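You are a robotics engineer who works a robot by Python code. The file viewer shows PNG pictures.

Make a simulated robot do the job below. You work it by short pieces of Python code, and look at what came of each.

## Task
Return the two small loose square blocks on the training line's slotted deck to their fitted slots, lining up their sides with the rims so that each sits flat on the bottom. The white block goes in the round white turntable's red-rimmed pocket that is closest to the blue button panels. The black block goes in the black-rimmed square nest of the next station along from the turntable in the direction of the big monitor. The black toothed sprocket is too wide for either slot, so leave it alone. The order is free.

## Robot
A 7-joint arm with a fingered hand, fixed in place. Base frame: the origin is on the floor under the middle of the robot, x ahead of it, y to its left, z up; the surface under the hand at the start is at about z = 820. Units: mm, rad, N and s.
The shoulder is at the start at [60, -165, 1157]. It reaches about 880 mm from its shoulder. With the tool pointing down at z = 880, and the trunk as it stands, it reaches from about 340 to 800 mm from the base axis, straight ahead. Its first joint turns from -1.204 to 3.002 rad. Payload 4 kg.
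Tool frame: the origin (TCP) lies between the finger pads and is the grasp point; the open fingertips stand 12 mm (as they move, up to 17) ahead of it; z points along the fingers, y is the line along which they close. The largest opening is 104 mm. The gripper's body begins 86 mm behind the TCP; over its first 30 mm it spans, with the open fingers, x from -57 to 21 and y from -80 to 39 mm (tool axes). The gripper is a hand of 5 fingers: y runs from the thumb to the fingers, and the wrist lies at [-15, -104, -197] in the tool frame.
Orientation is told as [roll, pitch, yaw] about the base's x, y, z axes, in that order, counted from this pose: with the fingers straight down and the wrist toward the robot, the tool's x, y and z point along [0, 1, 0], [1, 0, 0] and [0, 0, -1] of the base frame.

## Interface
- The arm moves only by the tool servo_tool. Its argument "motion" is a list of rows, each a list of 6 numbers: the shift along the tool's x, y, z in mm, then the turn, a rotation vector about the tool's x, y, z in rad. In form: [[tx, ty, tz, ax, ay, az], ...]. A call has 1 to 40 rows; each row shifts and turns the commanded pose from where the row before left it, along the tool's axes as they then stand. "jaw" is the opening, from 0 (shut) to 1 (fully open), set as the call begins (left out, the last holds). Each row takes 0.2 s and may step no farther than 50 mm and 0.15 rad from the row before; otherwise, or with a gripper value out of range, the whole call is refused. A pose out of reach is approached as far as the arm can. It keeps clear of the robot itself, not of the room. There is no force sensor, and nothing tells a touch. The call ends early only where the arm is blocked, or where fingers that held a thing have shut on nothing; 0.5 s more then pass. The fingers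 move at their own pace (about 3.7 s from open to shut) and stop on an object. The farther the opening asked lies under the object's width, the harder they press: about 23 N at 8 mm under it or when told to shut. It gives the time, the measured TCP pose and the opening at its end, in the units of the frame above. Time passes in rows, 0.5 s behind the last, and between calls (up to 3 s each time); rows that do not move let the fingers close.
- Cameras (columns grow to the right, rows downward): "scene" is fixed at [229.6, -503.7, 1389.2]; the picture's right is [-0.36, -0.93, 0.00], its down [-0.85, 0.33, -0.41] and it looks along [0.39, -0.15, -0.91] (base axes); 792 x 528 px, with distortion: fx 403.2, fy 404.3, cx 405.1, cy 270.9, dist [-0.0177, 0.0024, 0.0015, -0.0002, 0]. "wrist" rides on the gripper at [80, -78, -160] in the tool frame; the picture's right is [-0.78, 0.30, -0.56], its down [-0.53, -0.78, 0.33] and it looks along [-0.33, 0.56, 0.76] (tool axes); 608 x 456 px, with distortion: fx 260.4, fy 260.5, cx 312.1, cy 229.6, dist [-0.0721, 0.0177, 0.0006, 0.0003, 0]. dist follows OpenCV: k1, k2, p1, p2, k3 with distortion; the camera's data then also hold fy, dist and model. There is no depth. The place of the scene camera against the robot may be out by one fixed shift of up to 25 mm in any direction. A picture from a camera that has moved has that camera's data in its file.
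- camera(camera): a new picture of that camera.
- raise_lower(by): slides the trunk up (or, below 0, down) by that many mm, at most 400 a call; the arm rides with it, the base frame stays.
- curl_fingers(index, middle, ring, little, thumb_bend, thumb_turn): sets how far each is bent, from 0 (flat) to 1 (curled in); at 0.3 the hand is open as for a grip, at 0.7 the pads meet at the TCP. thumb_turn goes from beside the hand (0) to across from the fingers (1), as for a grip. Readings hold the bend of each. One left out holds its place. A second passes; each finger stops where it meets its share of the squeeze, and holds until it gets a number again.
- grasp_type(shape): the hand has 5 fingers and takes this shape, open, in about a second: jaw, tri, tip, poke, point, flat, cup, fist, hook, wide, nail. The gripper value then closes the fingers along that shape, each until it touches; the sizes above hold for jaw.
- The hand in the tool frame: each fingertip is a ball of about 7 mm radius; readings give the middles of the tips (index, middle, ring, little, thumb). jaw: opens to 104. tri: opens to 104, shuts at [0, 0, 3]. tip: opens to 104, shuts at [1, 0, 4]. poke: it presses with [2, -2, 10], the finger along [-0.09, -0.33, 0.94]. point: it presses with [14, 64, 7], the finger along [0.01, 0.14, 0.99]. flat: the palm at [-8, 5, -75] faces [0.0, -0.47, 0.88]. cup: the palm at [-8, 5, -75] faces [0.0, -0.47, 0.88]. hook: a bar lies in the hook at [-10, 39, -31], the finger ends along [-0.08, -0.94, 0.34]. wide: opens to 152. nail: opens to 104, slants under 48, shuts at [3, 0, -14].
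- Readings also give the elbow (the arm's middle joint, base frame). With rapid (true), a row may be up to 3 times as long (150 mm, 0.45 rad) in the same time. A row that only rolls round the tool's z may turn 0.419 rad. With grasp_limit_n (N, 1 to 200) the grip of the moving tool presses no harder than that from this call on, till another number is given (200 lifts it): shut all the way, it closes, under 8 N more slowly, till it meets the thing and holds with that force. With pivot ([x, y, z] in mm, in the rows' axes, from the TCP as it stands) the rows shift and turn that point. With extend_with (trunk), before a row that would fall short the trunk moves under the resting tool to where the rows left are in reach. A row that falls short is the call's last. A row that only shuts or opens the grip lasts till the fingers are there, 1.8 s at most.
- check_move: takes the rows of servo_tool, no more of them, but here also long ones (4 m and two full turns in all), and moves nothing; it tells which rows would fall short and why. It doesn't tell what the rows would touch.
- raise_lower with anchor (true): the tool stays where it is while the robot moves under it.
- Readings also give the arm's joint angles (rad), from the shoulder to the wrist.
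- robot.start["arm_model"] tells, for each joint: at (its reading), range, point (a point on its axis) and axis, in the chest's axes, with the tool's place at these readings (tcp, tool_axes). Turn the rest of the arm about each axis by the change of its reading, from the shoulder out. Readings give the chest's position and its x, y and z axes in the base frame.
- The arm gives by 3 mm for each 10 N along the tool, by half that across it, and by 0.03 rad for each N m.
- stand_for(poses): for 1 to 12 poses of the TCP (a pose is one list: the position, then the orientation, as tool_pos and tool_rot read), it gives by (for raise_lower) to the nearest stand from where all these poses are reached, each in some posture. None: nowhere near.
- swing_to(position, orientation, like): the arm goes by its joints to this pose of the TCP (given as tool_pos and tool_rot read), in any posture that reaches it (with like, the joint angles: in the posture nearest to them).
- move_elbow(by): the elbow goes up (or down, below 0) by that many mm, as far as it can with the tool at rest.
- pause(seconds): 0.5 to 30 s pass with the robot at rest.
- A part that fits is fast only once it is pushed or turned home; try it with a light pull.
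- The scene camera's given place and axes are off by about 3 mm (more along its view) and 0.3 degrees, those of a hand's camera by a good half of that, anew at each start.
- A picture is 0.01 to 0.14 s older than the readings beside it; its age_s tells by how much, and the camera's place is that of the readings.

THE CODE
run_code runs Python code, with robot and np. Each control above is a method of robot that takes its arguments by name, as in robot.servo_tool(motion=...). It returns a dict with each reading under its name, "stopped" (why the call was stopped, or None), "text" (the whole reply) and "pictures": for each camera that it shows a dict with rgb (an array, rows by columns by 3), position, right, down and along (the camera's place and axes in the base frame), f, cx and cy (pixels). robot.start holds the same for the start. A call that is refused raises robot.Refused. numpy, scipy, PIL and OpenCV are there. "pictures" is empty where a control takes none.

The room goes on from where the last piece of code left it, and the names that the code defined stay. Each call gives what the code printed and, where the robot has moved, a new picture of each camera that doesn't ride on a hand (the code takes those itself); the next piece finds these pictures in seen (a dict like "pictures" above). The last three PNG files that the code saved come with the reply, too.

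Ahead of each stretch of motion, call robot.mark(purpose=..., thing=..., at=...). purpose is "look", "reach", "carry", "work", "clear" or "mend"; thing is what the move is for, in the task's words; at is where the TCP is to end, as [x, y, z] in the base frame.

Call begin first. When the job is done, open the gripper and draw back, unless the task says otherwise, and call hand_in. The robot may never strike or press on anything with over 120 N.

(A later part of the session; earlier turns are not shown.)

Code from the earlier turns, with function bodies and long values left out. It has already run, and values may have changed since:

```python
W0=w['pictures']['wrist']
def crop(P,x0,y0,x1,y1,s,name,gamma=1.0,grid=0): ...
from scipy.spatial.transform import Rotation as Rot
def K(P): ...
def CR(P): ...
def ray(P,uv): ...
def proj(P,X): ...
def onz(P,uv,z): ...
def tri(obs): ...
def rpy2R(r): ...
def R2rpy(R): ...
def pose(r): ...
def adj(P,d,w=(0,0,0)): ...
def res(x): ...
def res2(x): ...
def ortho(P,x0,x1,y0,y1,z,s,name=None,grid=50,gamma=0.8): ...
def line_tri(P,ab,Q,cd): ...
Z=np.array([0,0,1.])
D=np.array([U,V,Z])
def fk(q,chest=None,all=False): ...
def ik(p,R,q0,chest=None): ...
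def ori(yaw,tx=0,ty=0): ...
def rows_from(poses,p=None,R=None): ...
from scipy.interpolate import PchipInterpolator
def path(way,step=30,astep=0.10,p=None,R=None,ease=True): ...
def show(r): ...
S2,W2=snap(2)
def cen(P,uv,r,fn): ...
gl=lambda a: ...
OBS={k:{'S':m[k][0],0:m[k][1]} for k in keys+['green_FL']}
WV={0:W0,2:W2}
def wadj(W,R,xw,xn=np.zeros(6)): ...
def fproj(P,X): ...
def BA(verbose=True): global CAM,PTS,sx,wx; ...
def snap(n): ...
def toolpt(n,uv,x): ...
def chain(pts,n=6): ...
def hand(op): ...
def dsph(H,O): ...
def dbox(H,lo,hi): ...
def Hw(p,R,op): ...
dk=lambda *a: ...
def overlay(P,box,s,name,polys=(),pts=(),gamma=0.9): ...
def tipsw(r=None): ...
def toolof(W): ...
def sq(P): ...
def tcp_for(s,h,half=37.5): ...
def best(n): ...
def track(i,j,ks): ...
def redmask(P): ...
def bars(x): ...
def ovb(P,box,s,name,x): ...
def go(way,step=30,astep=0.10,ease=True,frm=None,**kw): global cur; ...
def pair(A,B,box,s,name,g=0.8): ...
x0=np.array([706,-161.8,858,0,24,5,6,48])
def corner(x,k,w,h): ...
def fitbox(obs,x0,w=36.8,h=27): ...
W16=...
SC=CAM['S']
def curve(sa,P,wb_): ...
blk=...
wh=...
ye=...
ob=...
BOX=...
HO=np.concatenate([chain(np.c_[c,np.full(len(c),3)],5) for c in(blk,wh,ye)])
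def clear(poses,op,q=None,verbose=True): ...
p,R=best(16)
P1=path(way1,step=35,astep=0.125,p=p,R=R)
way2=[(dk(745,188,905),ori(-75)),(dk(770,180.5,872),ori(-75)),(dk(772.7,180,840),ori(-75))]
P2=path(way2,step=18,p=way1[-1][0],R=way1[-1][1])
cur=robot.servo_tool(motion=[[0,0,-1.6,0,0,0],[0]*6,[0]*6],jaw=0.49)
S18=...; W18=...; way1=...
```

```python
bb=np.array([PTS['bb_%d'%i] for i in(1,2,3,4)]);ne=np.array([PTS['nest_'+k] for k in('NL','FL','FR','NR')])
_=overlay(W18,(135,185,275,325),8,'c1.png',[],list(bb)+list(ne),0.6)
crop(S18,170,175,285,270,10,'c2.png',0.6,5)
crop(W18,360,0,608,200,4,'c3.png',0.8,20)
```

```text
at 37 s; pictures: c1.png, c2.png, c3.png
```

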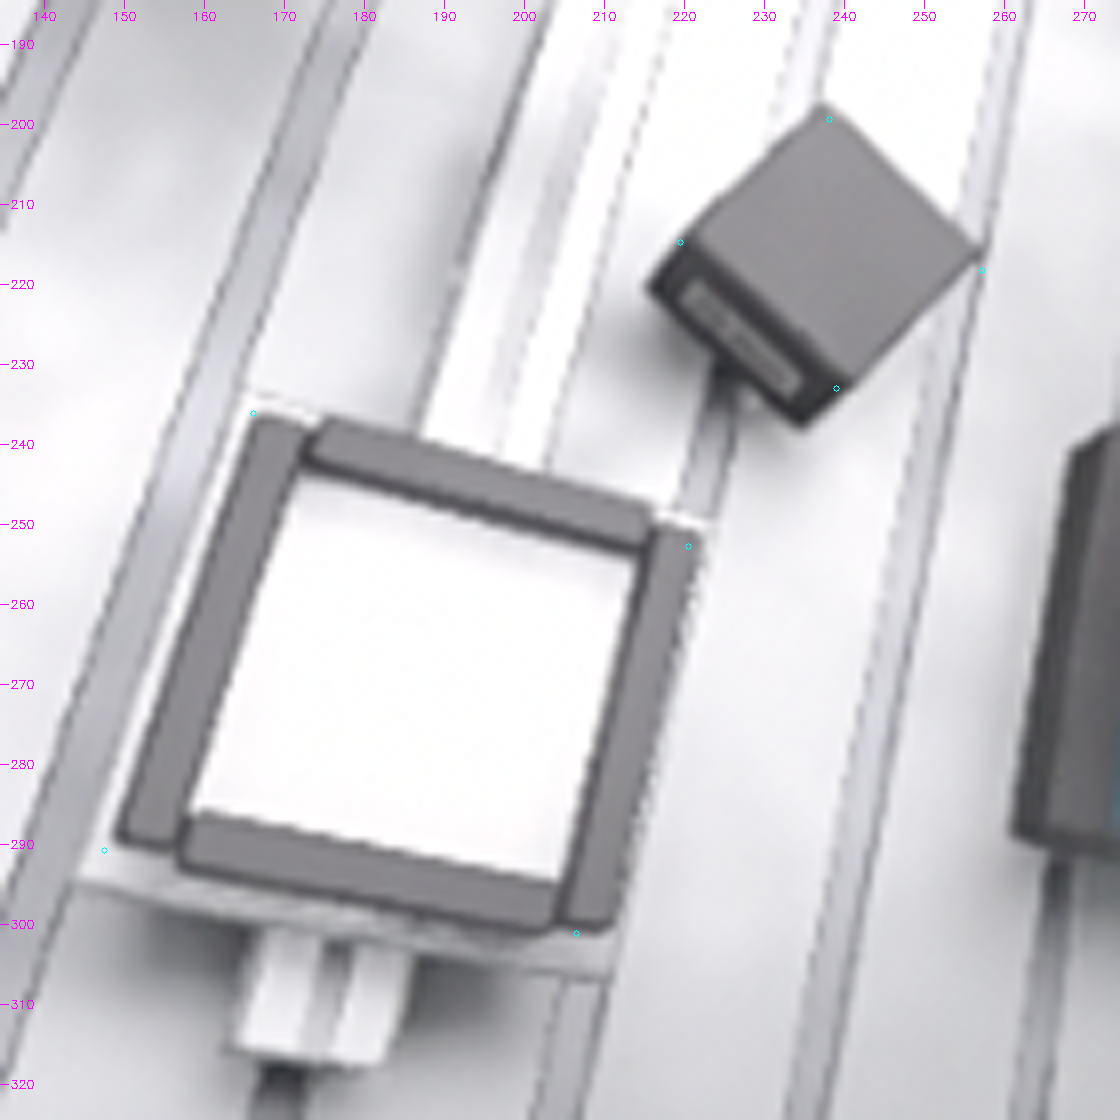

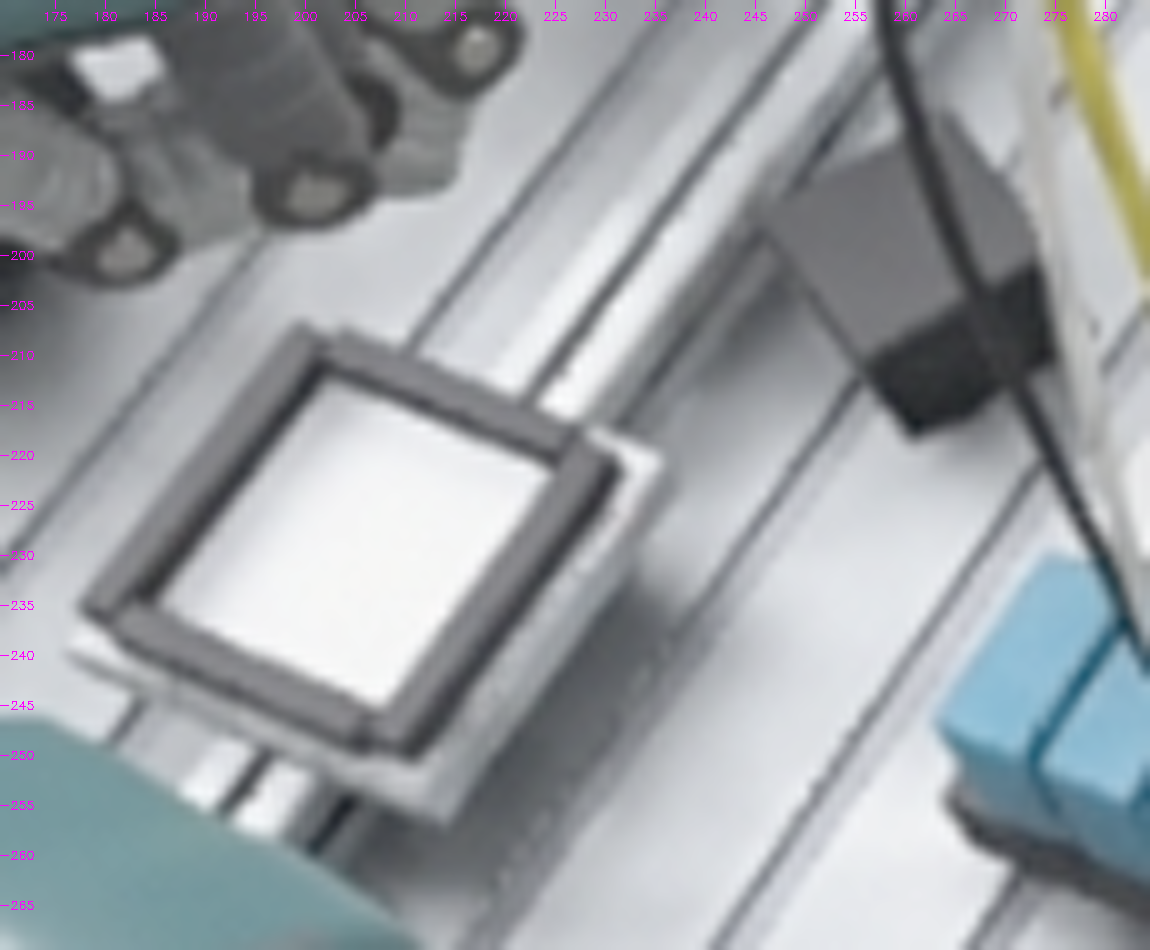

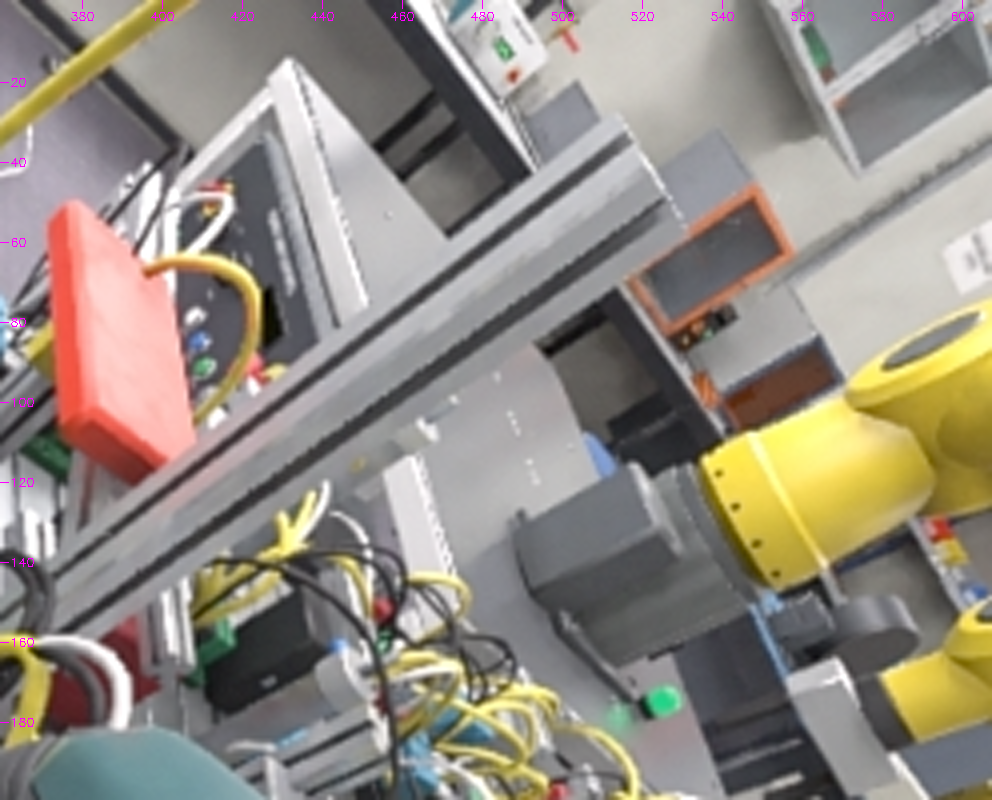

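```python
for k,uv_ in {'bb_1':(220.3,213),'bb_2':(239.7,232.3),'bb_3':(258,216.3),'bb_4':(237.3,196.7)}.items(): OBS[k][18]=uv_
OBS['bb_2b'][18]=(234.5,238.7)
for k in ('NL','FL','FR','NR'): OBS.pop('nest_'+k)
OBS['n_NL']={'S':(177.3,235),0:(255.7,141.3),18:(148.8,288.3)}
OBS['n_FL']={'S':(199.3,206.5),0:(283,143),18:(166.3,236)}
OBS['n_FR']={'S':(231,220),18:(222.3,251.2)}
OBS['n_NR']={'S':(209.7,248.3),18:(211,300)}
OBS['n_inFL']={'S':(202.7,212.2),18:(172,244)}
OBS['plate_NL']={'S':(180,116),0:(337,95),18:(162,99)}
OBS['plate_NR']={'S':(234,135.5),18:(263,147)}
OBS['blue_NL'][18]=(274.5,286)
OBS['blue_NL'].pop(18)
for i in (12,13,14,15,16,17): WV.pop(i,None)
BA(False)
for k in OBS:
    if k[:2] in('bb','n_','pl'): print(k,(D@PTS[k]).round(1),[np.round(proj(CAM[c],PTS[k])-u,1) for c,u in OBS[k].items()])
C=CAM[18]
bb=onz(C,[OBS['bb_%d'%i][18] for i in(1,2,3,4)],np.mean([PTS['bb_%d'%i][2] for i in(1,2,3,4)]));cb=sq(bb)
print(D@onz(C,(214.7,220.3),820.5),D@onz(C,(234.5,238.7),820.5),bb@D.T)
zn=np.mean([PTS['n_'+k][2] for k in('NL','FL','FR','NR')])
ne=onz(C,[OBS['n_'+k][18] for k in('NL','FL','FR','NR')],zn);cn=sq(ne)
print(onz(C,[(159.5,285.5),(204,294.7),(216,249.7),(173.5,238)],zn)@D.T)
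print(D@best(18)[0],D@toolof(C)[0])
```

```text
cost 45.0092000215362 
 [[-9.37  -2.699 24.336 -1.994  1.96  -2.397]
 [-0.013  0.181 -0.939  1.068 -0.487  0.007]
 [ 0.107 -0.143  0.134 -0.938 -0.655  0.378]
 [-0.117 -0.086 -0.079 -0.63   0.566 -0.255]
 [-0.212  0.253  0.012  0.656  0.521  0.864]
 [ 0.134 -0.424 -0.164 -1.272 -0.12  -0.7  ]
 [-0.205  0.161  0.174  1.     0.146  0.457]
 [ 0.122 -0.089 -0.431 -0.935  0.424 -0.41 ]
 [ 0.191  0.207  0.199  1.403 -0.834  0.109]
 [ 0.054 -0.005  0.047  0.069 -0.235  0.094]
 [-0.073  0.097  0.051  0.656  0.525 -0.294]]
bb_1 [766.7 203.6 846.6] [array([ 0.3, -0.1]), array([ 0.2, -0.3]), array([-0.1,  0.3])]
bb_2 [750.6 172.6 844.3] [array([0.1, 0.4]), array([ 0. , -0.3]), array([ 0.1, -0.2])]
bb_3 [779.1 153.5 848.9] [array([ 0.1, -0.5]), array([0.2, 0.1]), array([-0.2,  0.4])]
bb_4 [798.7 187.  846.5] [array([ 0.3, -0.5]), array([-0.1, -0.3]), array([-0. ,  0.5])]
bb_2b [749.2 171.6 821.5] [array([-0.2,  0. ]), array([-0.2,  0.3]), array([ 0.1, -0.2])]
n_NL [656.2 255.3 855.4] [array([ 0.1, -0. ]), array([0.3, 0.1]), array([-0.1,  0.2])]
n_FL [714.8 255.  855.3] [array([ 0.2, -0. ]), array([-0.5, -0.4]), array([ 0.2, -0.1])]
n_FR [714.2 191.9 856.4] [array([ 0.1, -0.3]), array([-0.1,  0.2])]
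n_NR [656.2 192.2 857.6] [array([-0.1,  0.2]), array([ 0.1, -0.2])]
n_inFL [709. 247. 851.] [array([-0.1,  0.1]), array([ 0. , -0.1])]
plate_NL [800.4 297.6 956.5] [array([-0.2,  0.2]), array([0.1, 0.3]), array([ 0. , -0.2])]
plate_NR [800.3 198.9 957.2] [array([-0. ,  0.4]), array([ 0.1, -0.3])]
center [ 674.118 -420.816  846.577] [774.236 179.112 846.577] sides [35.2, 38.0, 39.0, 36.2] angles [-165.5, -78.0, 17.1, 107.9]
[766.856 203.726 820.5  ] [749.187 171.443 820.5  ] [[767.162 203.547 846.577]
 [749.293 173.247 846.577]
 [781.128 152.584 846.577]
 [799.36  187.069 846.577]]
center [ 642.689 -326.562  856.172] [685.364 223.535 856.172] sides [58.1, 63.4, 58.3, 63.3] angles [-45.0, -134.9, 134.9, 45.0]
[[661.022 246.494 856.172]
 [660.482 200.635 856.172]
 [714.286 199.435 856.172]
 [714.38  247.603 856.172]]
[ 662.088  159.8   1000.385] [ 661.176  159.866 1001.665]
at 37 s; pictures: none, as the robot has not moved
```

```python
BOX['plate']=((799.5,198,942),(861,300,958))
print('sensor',D@tri([(SC,(279.5,159.5)),(C,(331,177))])[0])
Rb=ori(-74.5,0,3)
way2=[(dk(705,182,950),ori(-70,0,2)),(dk(750,184,902),Rb),(dk(771,180,872),Rb)]
P2=path(way2,step=20,p=best(18)[0],R=best(18)[1]);P3=path([(dk(774,179,839),Rb)],step=9,p=way2[-1][0],R=Rb)
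clear(P2+P3,54)
c=robot.check_move(motion=rows_from(P2+P3,*best(18)));print(c['text'])
if 'every row is in reach' in c['text']:
    go(way2,step=20,frm=best(18))
    S19,W19=snap(19)
    _=overlay(W19,(220,190,380,350),6,'c1.png',[bb],tipsw(),0.6)
    crop(S19,150,80,340,260,6,'c2.png',0.7,10)
```

```text
sensor [792.511 115.013 962.358]
[669. 165. 992.] -63 [('hose', 38), ('hoses2', 69)] arm cab 109 q [ 1.42  1.   -1.27  1.64  0.84 -1.8   1.58] el 1134 0.0
[678. 170. 982.] -65 [('hose', 36), ('sens', 67)] arm cab 102 q [ 1.41  0.97 -1.28  1.59  0.82 -1.78  1.61] el 1130 0.0
[689. 176. 968.] -67 [('hose', 37), ('sens', 58)] arm cab 94 q [ 1.39  0.94 -1.28  1.53  0.81 -1.76  1.64] el 1125 0.0
[702. 181. 954.] -70 [('hose', 40), ('sens', 48)] arm cab 86 q [ 1.37  0.91 -1.29  1.46  0.79 -1.73  1.66] el 1119 0.0
[716. 184. 938.] -72 [('hose', 32), ('plate', 39)] arm cab 78 q [ 1.36  0.88 -1.3   1.38  0.77 -1.69  1.67] el 1114 0.0
[731. 185. 923.] -73 [('hose', 25), ('plate', 26)] arm cab 70 q [ 1.34  0.85 -1.31  1.3   0.75 -1.65  1.68] el 1108 0.0
[745. 184. 908.] -74 [('plate', 19), ('hose', 24)] arm cab 64 q [ 1.33  0.83 -1.31  1.22  0.74 -1.6   1.67] el 1103 0.0
[756. 183. 894.] -74 [('plate', 15), ('cyl', 23)] arm cab 58 q [ 1.31  0.81 -1.32  1.16  0.73 -1.55  1.66] el 1099 0.0
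[765. 182. 881.] -74 [('plate', 12), ('nest', 18)] arm cab 53 q [ 1.3   0.8  -1.32  1.11  0.73 -1.51  1.65] el 1094 0.0
[771. 180. 872.] -74 [('plate', 11), ('nest', 15)] arm cab 49 q [ 1.29  0.78 -1.33  1.07  0.73 -1.48  1.64] el 1091 0.0
[771. 180. 867.] -74 [('plate', 11), ('nest', 13)] arm cab 46 q [ 1.28  0.78 -1.33  1.06  0.72 -1.47  1.64] el 1089 0.0
[772. 180. 860.] -74 [('plate', 10), ('nest', 11)] arm cab 42 q [ 1.27  0.78 -1.33  1.05  0.72 -1.46  1.64] el 1086 0.0
[773. 179. 851.] -74 [('nest', 8), ('plate', 10)] arm cab 37 q [ 1.26  0.77 -1.33  1.04  0.72 -1.44  1.65] el 1083 0.0
[774. 179. 844.] -74 [('nest', 6), ('rail', 10)] arm cab 33 q [ 1.25  0.76 -1.33  1.03  0.72 -1.42  1.65] el 1080 0.0
[774. 179. 839.] -74 [('nest', 4), ('rail', 9)] arm reg 30 q [ 1.24  0.76 -1.34  1.02  0.71 -1.41  1.65] el 1078 0.0
every row is in reach
fingertips at the last pose, as now bent (base frame): [[691.0, -450.0, 836.0], [675.0, -453.0, 835.0], [645.0, -421.0, 893.0], [633.0, -423.0, 899.0], [665.0, -388.0, 836.0]]
t 39.2 stopped None pos [ 672.  -418.9  870. ] deck [771.383 178.969 870.   ] rpy [  3.151   0.172 -74.714] open 51.5 bend [0.5, 0.51, 0.95, 0.96, 0.5, 1.0] 
 tips [[9.5, 33.2, 4.1], [-7.6, 31.8, 3.4], [-25.6, -7.0, -55.7], [-37.3, -8.4, -61.8], [-0.3, -33.8, 3.7]] 
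 q [1.288, 0.789, -1.321, 1.098, 0.724, -1.499, 1.653] elbow [304.7, -393.6, 1088.9] chest [3.8, -4.1, 1156.6]
at 39 s; pictures: scene, w.png, c1.png, c2.png
```

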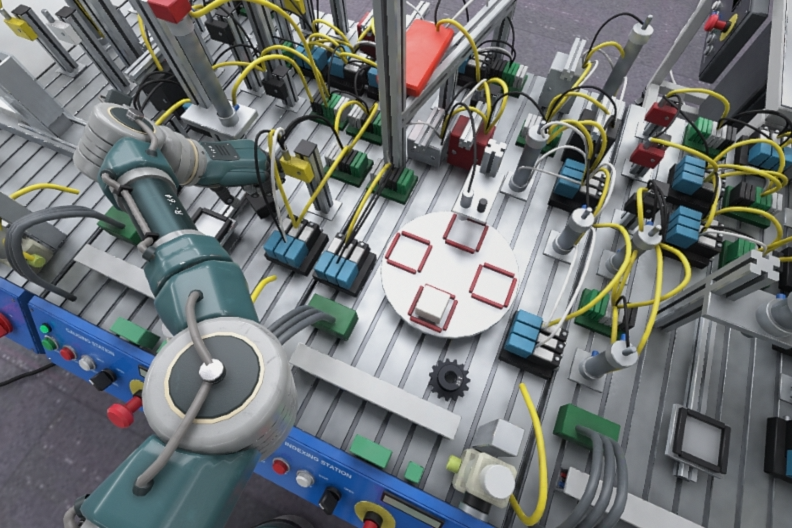

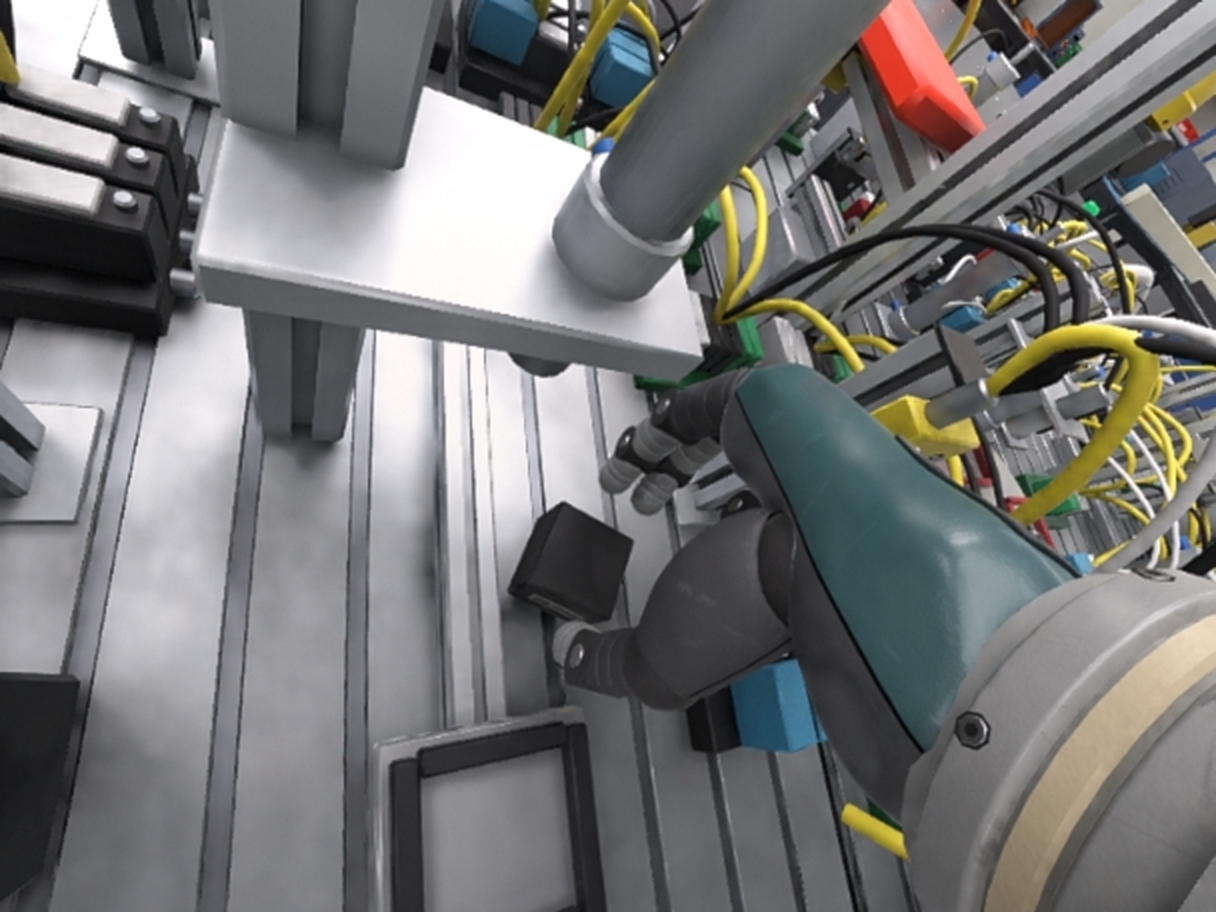

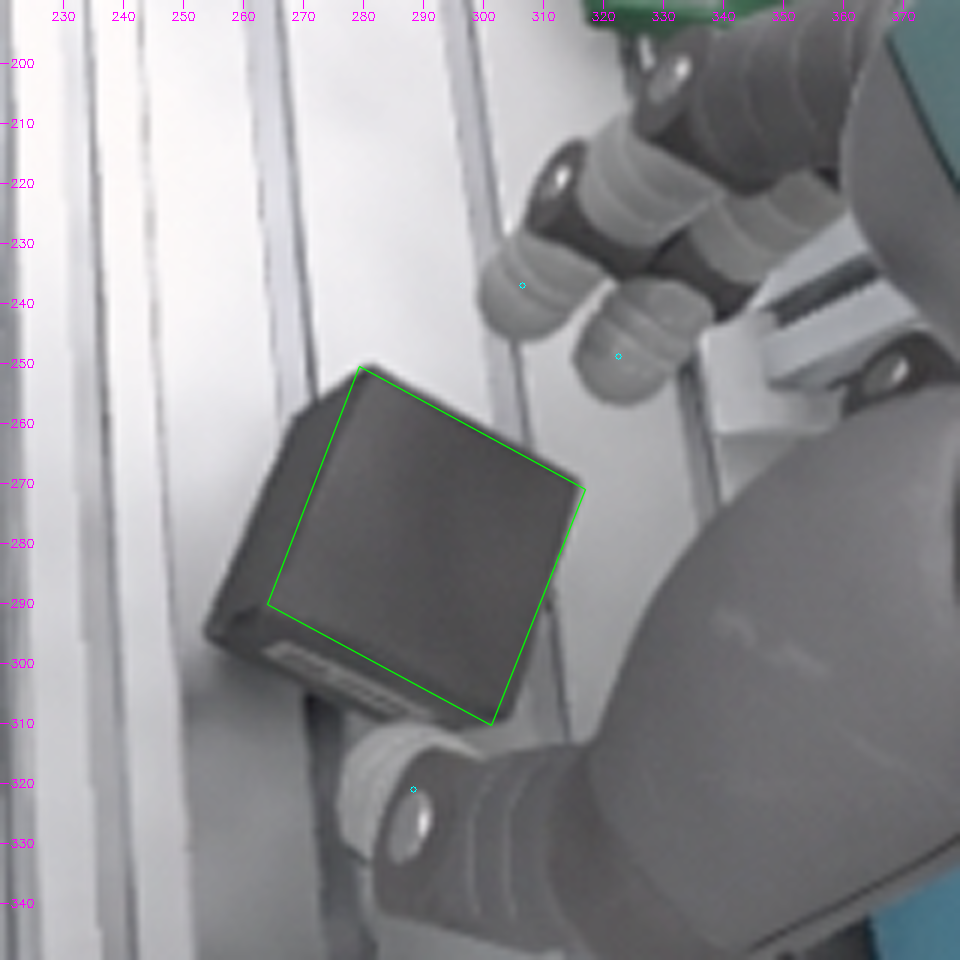

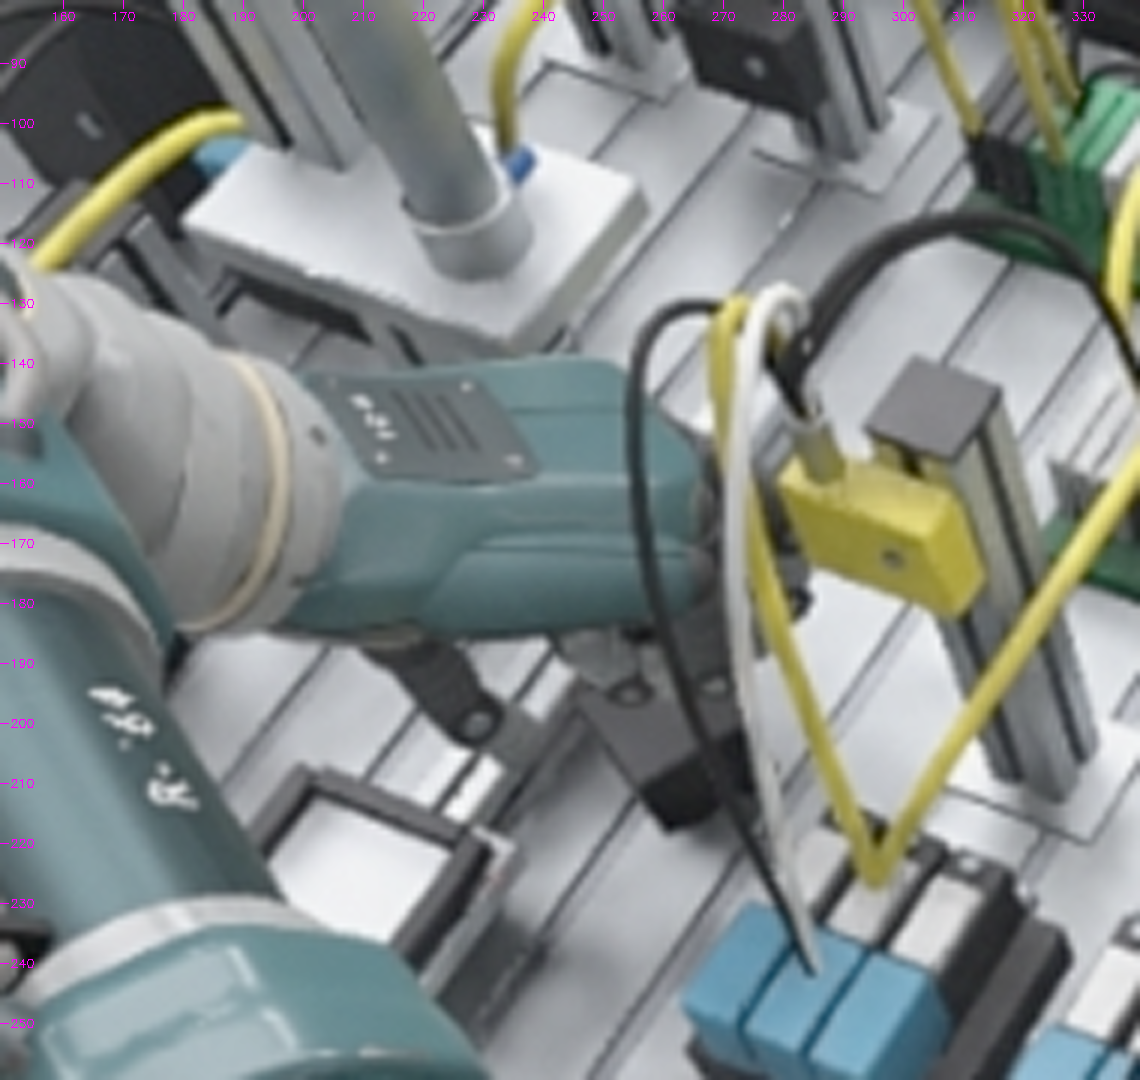

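```python
b2=onz(W19,[(264,289.7),(303,310),(316.7,270.3),(280.5,249.3)],847);cb2=sq(b2)
an=[np.degrees(np.arctan2(*(b2[(i+1)%4]-b2[i])[[1,0]]))%90 for i in range(4)];print(an)
p,R=best(19);print(D@p,D@toolof(WV[19])[0],np.degrees(R2rpy(R)))
by=np.mean(an);g=(2*cb2+cb)/3;g[2]=839.3;print(by,D@g)
if abs(by-16)<4 and np.linalg.norm((g-cb)[:2])<3:
    Rb=ori(by-90,0,3)
    go([(g+Z*16,Rb),(g,Rb)],step=8,frm=(p,R))
    S20,W20=snap(20)
    e=best(20)[0]-g;print('err',e)
    if cur['stopped'] is None and np.linalg.norm(e)<3 and abs(e[2])<1.8:
        cur=robot.servo_tool(motion=[[0]*6]*2,jaw=0.0,grasp_limit_n=20);show(cur)
        S21,W21=snap(21)
        pair(W20,W21,(255,220,350,340),8,'c1.png',0.55)
```

```text
center [ 674.133 -421.438  847.   ] [774.686 178.682 847.   ] sides [36.6, 37.4, 37.9, 37.2] angles [-164.8, -75.3, 15.5, 106.8]
[np.float64(15.222699305083296), np.float64(14.724309735642322), np.float64(15.547681353654077), np.float64(16.75726255099717)]
[770.81  179.494 870.912] [770.237 180.02  871.823] [  3.203   0.143 -74.721]
15.562988236344216 [774.536 178.825 839.3  ]
t 40.7 stopped None pos [ 674.6 -419.8  839.6] deck [773.858 180.171 839.6  ] rpy [  2.922  -0.172 -74.141] open 51.5 bend [0.5, 0.51, 0.95, 0.96, 0.5, 1.0] 
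 tips [[9.5, 33.2, 4.1], [-7.6, 31.8, 3.4], [-25.6, -7.0, -55.7], [-37.3, -8.4, -61.8], [-0.3, -33.8, 3.7]] 
 q [1.241, 0.761, -1.325, 1.042, 0.7, -1.438, 1.656] elbow [308.6, -382.8, 1078.2] chest [3.7, -4.0, 1156.6]
err [0.557 2.173 1.162]
t 42.6 stopped None pos [ 675.  -420.3  839.4] deck [774.494 180.1   839.4  ] rpy [  2.922  -0.172 -74.141] open 30.6 bend [0.58, 0.58, 1.0, 1.0, 0.56, 1.0] 
 tips [[8.7, 22.9, 4.3], [-9.1, 23.0, 3.5], [-24.3, -7.1, -61.8], [-35.7, -7.6, -67.3], [0.0, -24.3, 2.9]] 
 q [1.241, 0.759, -1.325, 1.038, 0.7, -1.436, 1.656] elbow [308.6, -382.8, 1078.2] chest [3.7, -4.0, 1156.6]
at 43 s; pictures: scene, w.png, c1.png
```

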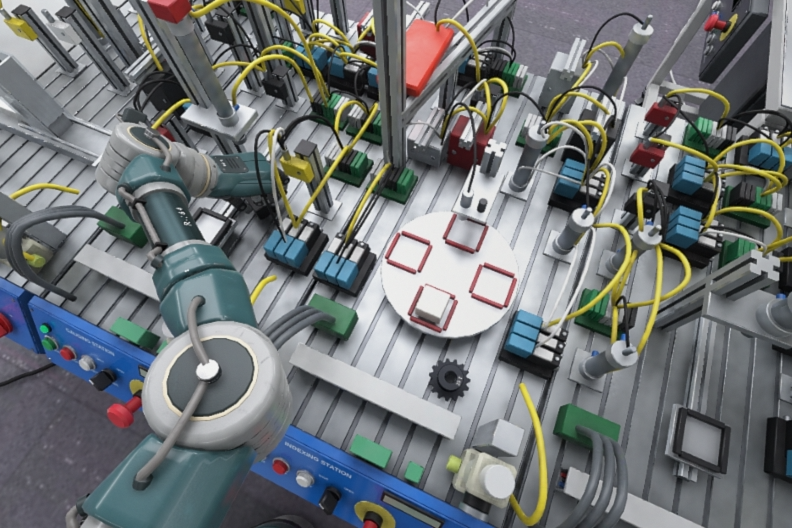

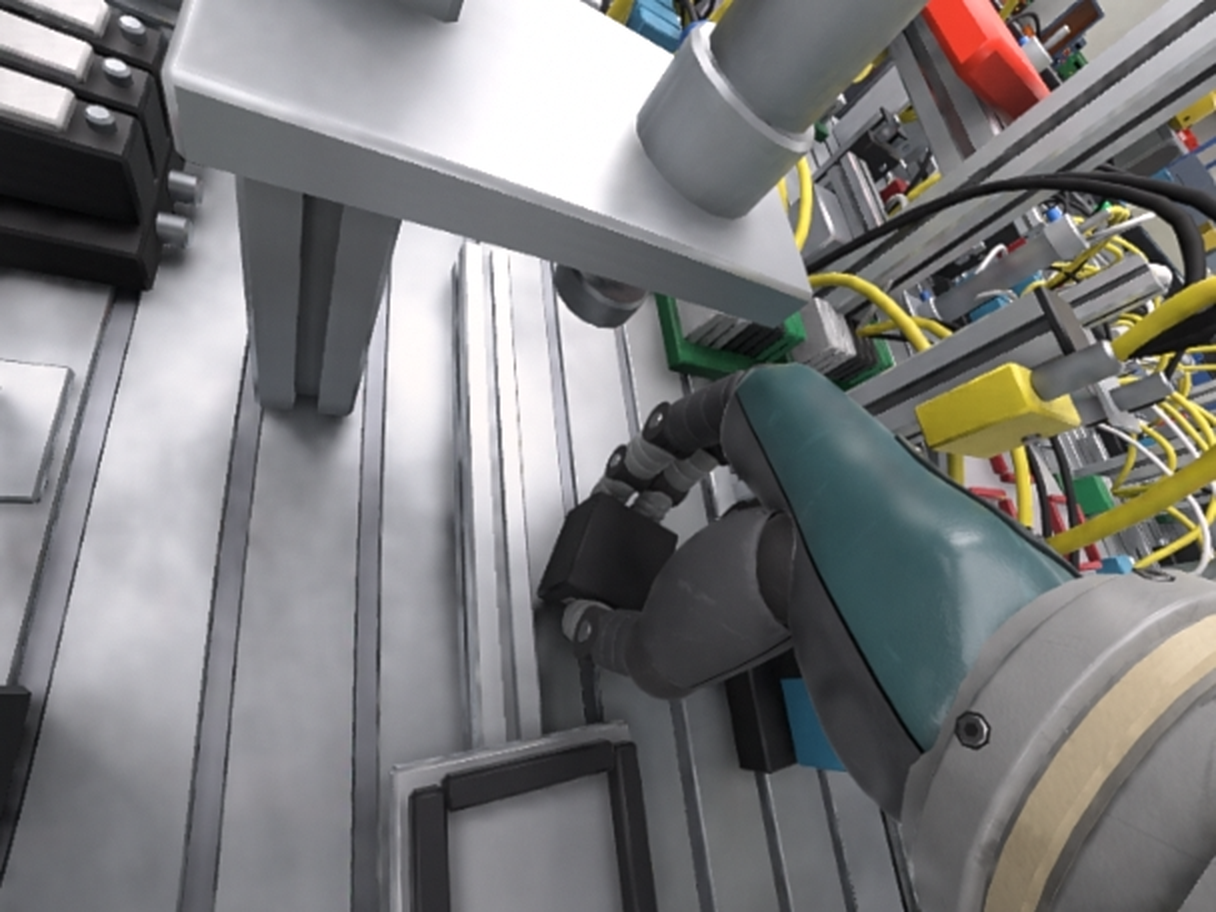

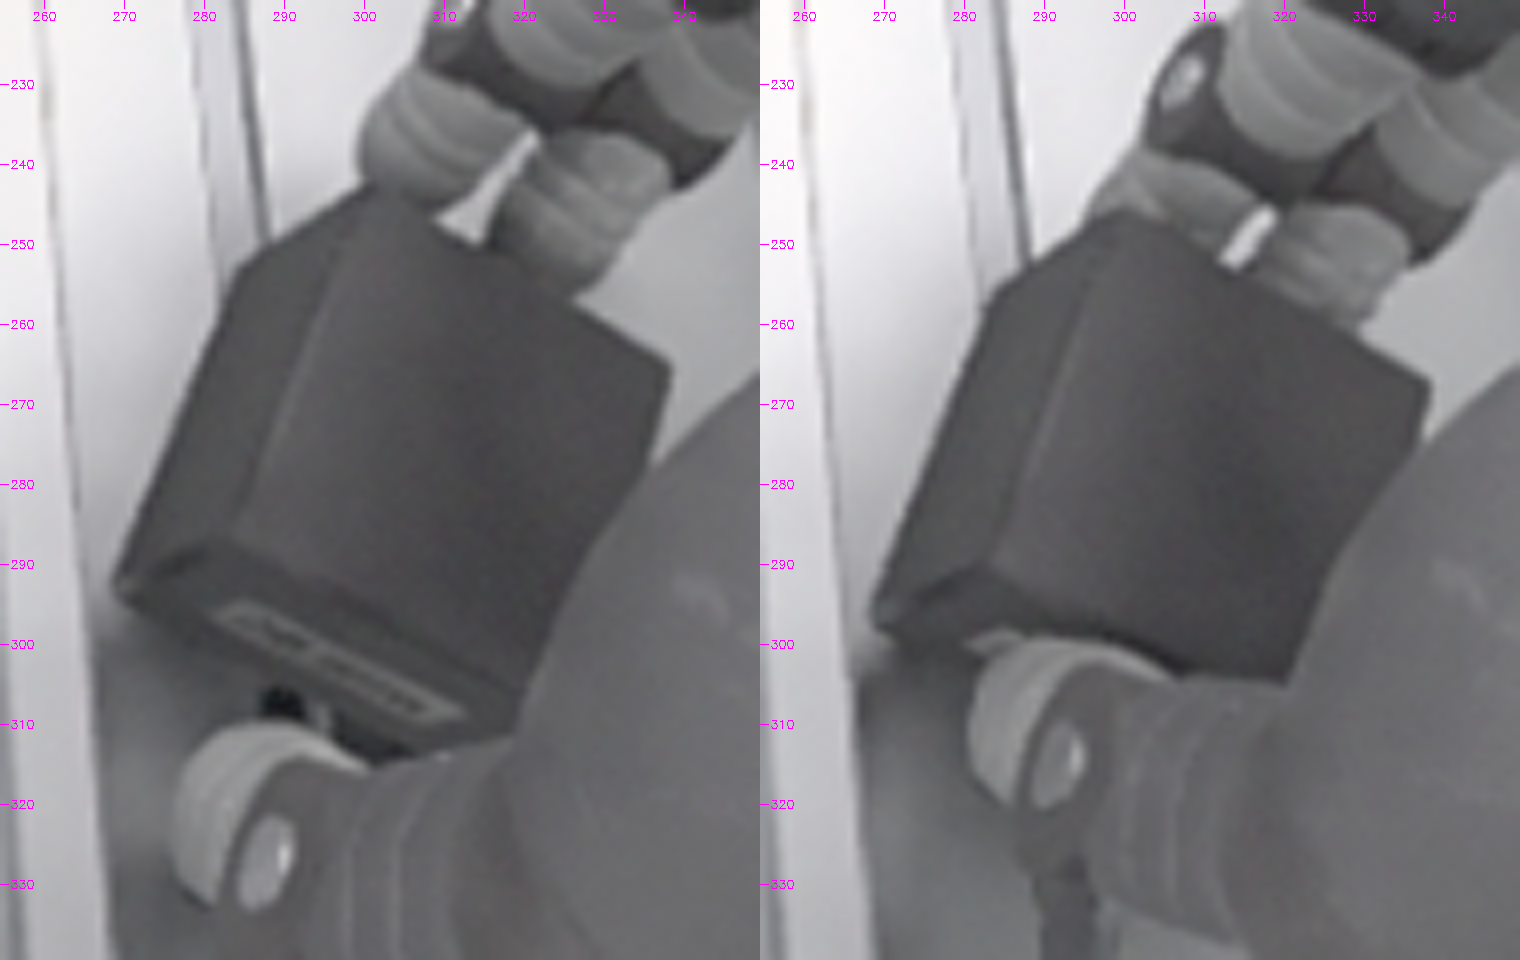

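```python
c3=onz(W21,[(300.5,244.3),(339,267),(283,291)],847.3);c3=np.array([c3[0],c3[1],c3[1]+c3[2]-c3[0],c3[2]]);cw_=sq(c3)
p,R=toolof(WV[21]);inh=(c3-p)@R;print(inh.mean(0),np.degrees(R2rpy(R)))
e1=c3[1]-c3[0];e2=c3[0]-c3[3];byaw=np.degrees(np.arctan2(e1[1],e1[0])+np.arctan2(e2[1],e2[0]))/2+45
dy=byaw-np.degrees(R2rpy(R))[2];print(byaw,dy)
Rp=ori(-45-dy,0,3);off=Rp@inh.mean(0);off[2]=0
tp=dk(685.4,223.5,883)-off
way=[(dk(771,180,868),ori(-74.3,0,3)),(dk(750,186,890),ori(-73,0,3)),(dk(715,205,893),ori(-61,0,3)),(tp,Rp)]
p,R=best(21);P=path(way,step=13,astep=0.07,p=p,R=R);clear(P,33)
c=robot.check_move(motion=rows_from(P,p,R));print(c['text'])
mn=min(min(dbox(Hw(a,b,33),*BOX[k]) for k in BOX) for a,b in P)
if 'every row is in reach' in c['text'] and abs(dy)<6 and mn>5:
    robot.mark(purpose='carry',thing='black block',at=(tp-Z*13).tolist())
    go(way,step=13,astep=0.07,frm=(p,R))
    S22,W22=snap(22)
    xn=np.array([685.4,223.5,850.3,0,24,7.5,6,48])
    ovb(W22,(230,220,360,350),7,'c1.png',xn);ovb(S22,(160,180,250,270),9,'c2.png',xn)
```

```text
center [ 672.548 -419.519  847.3  ] [772.208 178.918 847.3  ] sides [36.8, 38.0, 36.8, 38.0] angles [-163.2, 106.7, 16.8, -73.3]
[-2.367  0.098 -6.319] [  2.939  -0.177 -74.225]
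-73.2332412703262 0.9917142220983237
[774. 181. 847.] -74 [('plate', 9), ('nest', 11)] arm cab 33 q [ 1.25  0.77 -1.32  1.04  0.71 -1.44  1.65] el 1079 0.0
[773. 180. 856.] -74 [('plate', 9), ('nest', 15)] arm cab 38 q [ 1.26  0.78 -1.32  1.06  0.71 -1.46  1.64] el 1082 0.0
[772. 180. 865.] -74 [('plate', 10), ('sens', 16)] arm cab 43 q [ 1.27  0.78 -1.31  1.08  0.72 -1.48  1.64] el 1086 0.0
[768. 180. 875.] -74 [('plate', 12), ('sens', 17)] arm cab 48 q [ 1.28  0.8  -1.31  1.11  0.72 -1.5   1.64] el 1090 0.0
[759. 183. 885.] -74 [('plate', 13), ('cyl', 21)] arm cab 52 q [ 1.29  0.81 -1.31  1.16  0.72 -1.53  1.65] el 1093 0.0
[749. 187. 890.] -73 [('plate', 15), ('cyl', 23)] arm cab 54 q [ 1.29  0.82 -1.31  1.21  0.73 -1.56  1.66] el 1094 0.0
[737. 192. 892.] -70 [('plate', 17), ('cyl', 23)] arm cab 54 q [ 1.29  0.84 -1.31  1.28  0.73 -1.56  1.65] el 1094 0.0
[725. 199. 893.] -65 [('plate', 25), ('nest', 26)] arm cab 55 q [ 1.28  0.86 -1.31  1.34  0.73 -1.54  1.62] el 1094 0.0
[714. 205. 893.] -61 [('nest', 26), ('plate', 34)] arm cab 56 q [ 1.28  0.88 -1.31  1.4   0.74 -1.51  1.59] el 1095 0.0
[706. 211. 892.] -57 [('nest', 25), ('plate', 42)] arm cab 55 q [ 1.27  0.89 -1.32  1.44  0.74 -1.49  1.56] el 1094 0.0
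[699. 216. 890.] -54 [('nest', 23), ('rail', 42)] arm cab 55 q [ 1.27  0.9  -1.32  1.47  0.74 -1.46  1.53] el 1094 0.0
[693. 220. 888.] -51 [('nest', 20), ('rail', 39)] arm reg 54 q [ 1.26  0.91 -1.32  1.49  0.74 -1.44  1.51] el 1093 0.0
[688. 224. 885.] -48 [('nest', 18), ('rail', 36)] arm reg 51 q [ 1.26  0.92 -1.33  1.51  0.75 -1.41  1.48] el 1092 0.0
[685. 226. 883.] -46 [('nest', 16), ('rail', 34)] arm reg 50 q [ 1.25  0.92 -1.33  1.52  0.75 -1.39  1.46] el 1092 0.0
every row is in reach
fingertips at the last pose, as now bent (base frame): [[666.0, -335.0, 880.0], [654.0, -348.0, 880.0], [619.0, -340.0, 944.0], [610.0, -347.0, 948.0], [627.0, -308.0, 880.0]]
t 45.8 stopped None pos [ 645.  -326.2  882.6] deck [686.742 225.426 882.6  ] rpy [  3.037  -0.115 -46.238] open 30.6 bend [0.58, 0.58, 1.0, 1.0, 0.56, 1.0] 
 tips [[8.7, 22.9, 4.3], [-9.1, 23.0, 3.5], [-25.2, -5.0, -65.3], [-36.7, -6.5, -69.9], [0.0, -24.3, 2.9]] 
 q [1.267, 0.92, -1.349, 1.517, 0.75, -1.393, 1.471] elbow [270.0, -427.2, 1094.1] chest [2.3, -4.1, 1158.2]
at 46 s; pictures: scene, w.png, c1.png, c2.png
```

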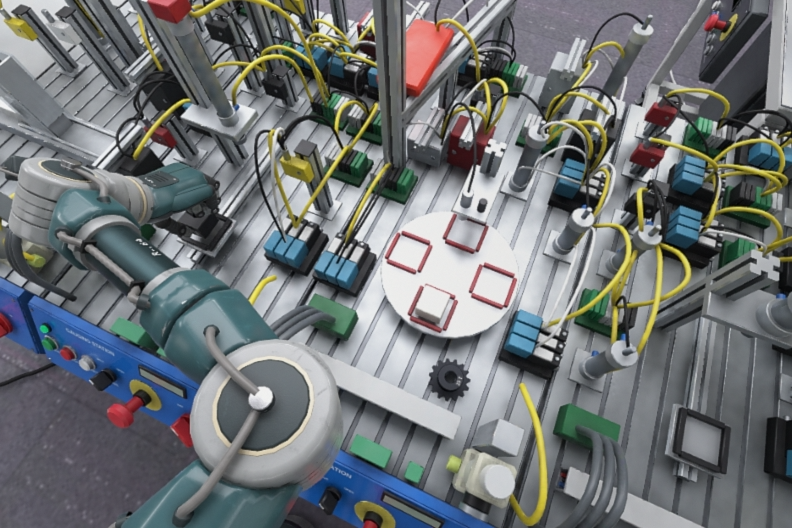

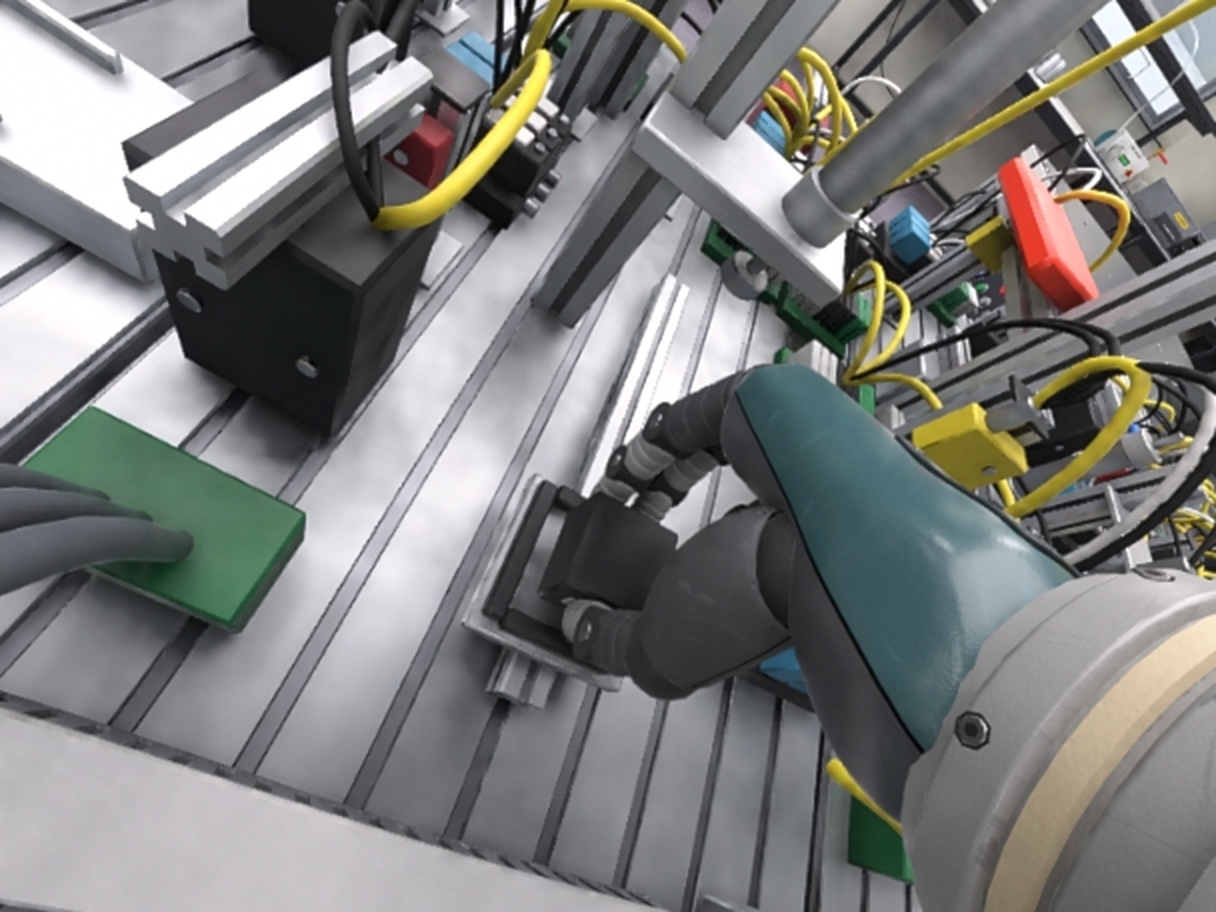

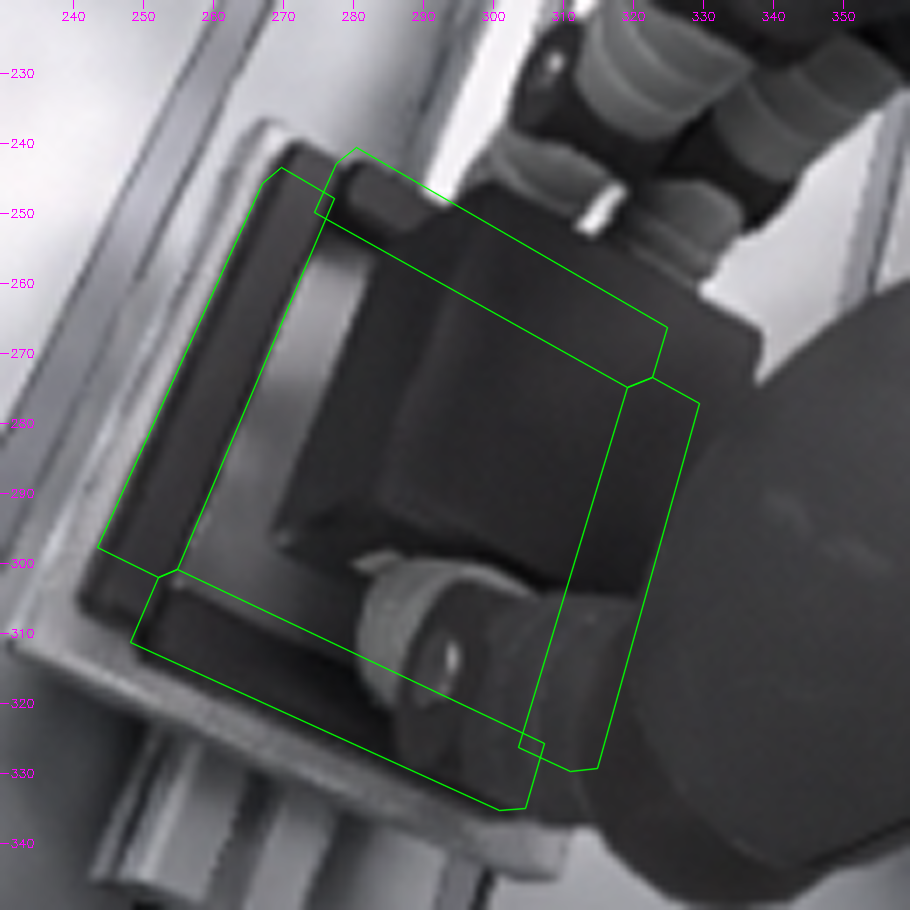

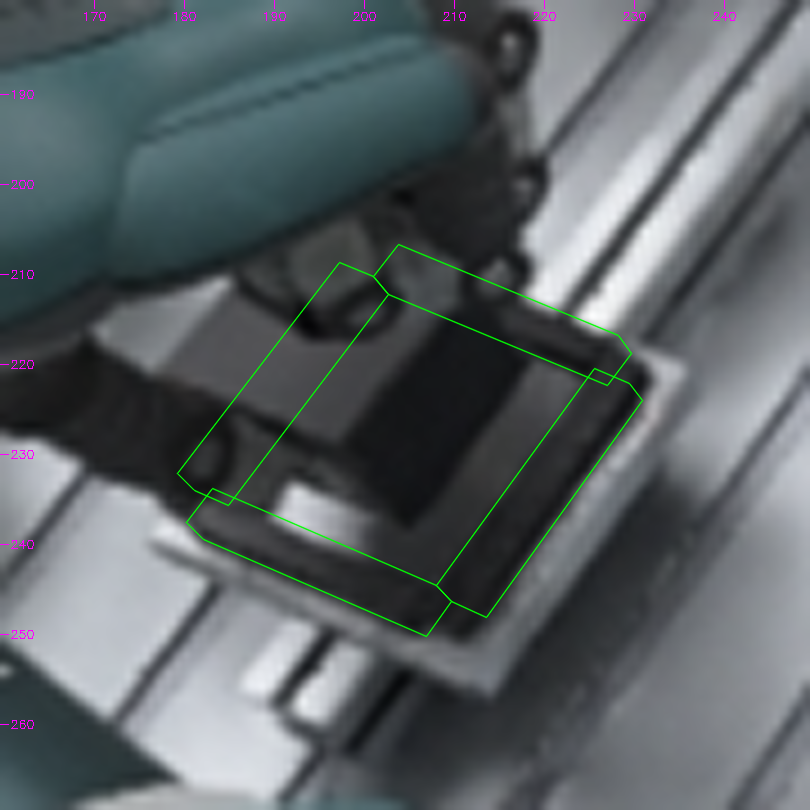

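```python
print('nest in this hand view',onz(W22,[(254,303.3),(273.7,253)],856.2)@D.T,onz(W22,[(273.7,253)],850.3)@D.T,onz(W22,[(271.3,239.3)],856.2)@D.T,onz(W22,[(240,306.3)],850.3)@D.T)
dn=(onz(W22,(271.3,239.3),856.2)+onz(W22,(240,306.3),850.3))/2@D.T-np.array([685.4,255.2,853.25]);print(dn)
W22c=adj(W22,-dk(dn[0],dn[1],0))
xb=fitbox([(W22c,'FLt',(300.5,244.3)),(W22c,'FRt',(339,267)),(W22c,'NLt',(283,291)),(W22c,'NLb',(267.5,298)),(W22c,'FLb',(283.5,255.5)),
 (S22,'NLt',(176.5,220.5)),(S22,'NRt',(197,230)),(S22,'NRb',(205,238.7)),(S22,'FRb',(219,219.5))],np.array([685,223,863,0,0,0.]),37,26.5)
p,R=best(22);print(D@p,np.degrees(R2rpy(R)))
d=np.array([685.4,223.5])-xb[:2]
if np.abs(d).max()<3.5 and np.abs(np.degrees(xb[3:])).max()<4:
    tgt=p+dk(d[0],d[1],0);tgt[2]=869.0
    go([(tgt,Rot.from_rotvec([0,0,-xb[5]]).as_matrix()@R)],step=4,frm=(p,R))
    S23,W23=snap(23)
    pair(W22,W23,(240,220,350,340),7,'c1.png',0.55);crop(S23,160,180,250,270,9,'c2.png',0.55,10)
    print(D@best(23)[0],robot.check_move(motion=[[0]*6])['text'],tipsw())
```

```text
nest in this hand view [[659.529 247.318 856.2  ]
 [703.56  248.596 856.2  ]] [[706.463 247.06  850.3  ]] [[713.606 255.205 856.2  ]] [[654.631 254.742 850.3  ]]
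[-1.281 -0.227  0.   ]
bottom centre (deck) [685.145 223.733 864.226] rot deg [0.457 0.99  0.421] rms 0.4140053155972922
[686.087 225.325 882.527] [  3.028  -0.051 -46.179]
t 46.9 stopped None pos [ 644.9 -326.4  870.1] deck [686.813 225.214 870.1  ] rpy [  3.094   0.115 -46.295] open 30.5 bend [0.58, 0.58, 1.0, 1.0, 0.56, 1.0] 
 tips [[8.7, 22.9, 4.3], [-9.1, 23.0, 3.5], [-25.2, -5.0, -65.3], [-36.7, -6.5, -69.9], [0.0, -24.3, 2.9]] 
 q [1.244, 0.915, -1.351, 1.506, 0.737, -1.372, 1.484] elbow [272.8, -421.2, 1092.0] chest [2.3, -4.1, 1158.2]
[686.537 225.118 869.722] every row is in reach
fingertips at the last pose, as now bent (base frame): [[666.0, -336.0, 866.0], [654.0, -349.0, 866.0], [620.0, -342.0, 933.0], [611.0, -350.0, 938.0], [627.0, -308.0, 867.0]] [[ 667.165 -336.786  866.23 ]
 [ 654.354 -349.169  866.068]
 [ 620.795 -342.699  933.955]
 [ 611.283 -349.727  937.93 ]
 [ 628.219 -308.721  867.253]]
at 47 s; pictures: scene, w.png, c1.png, c2.png
```

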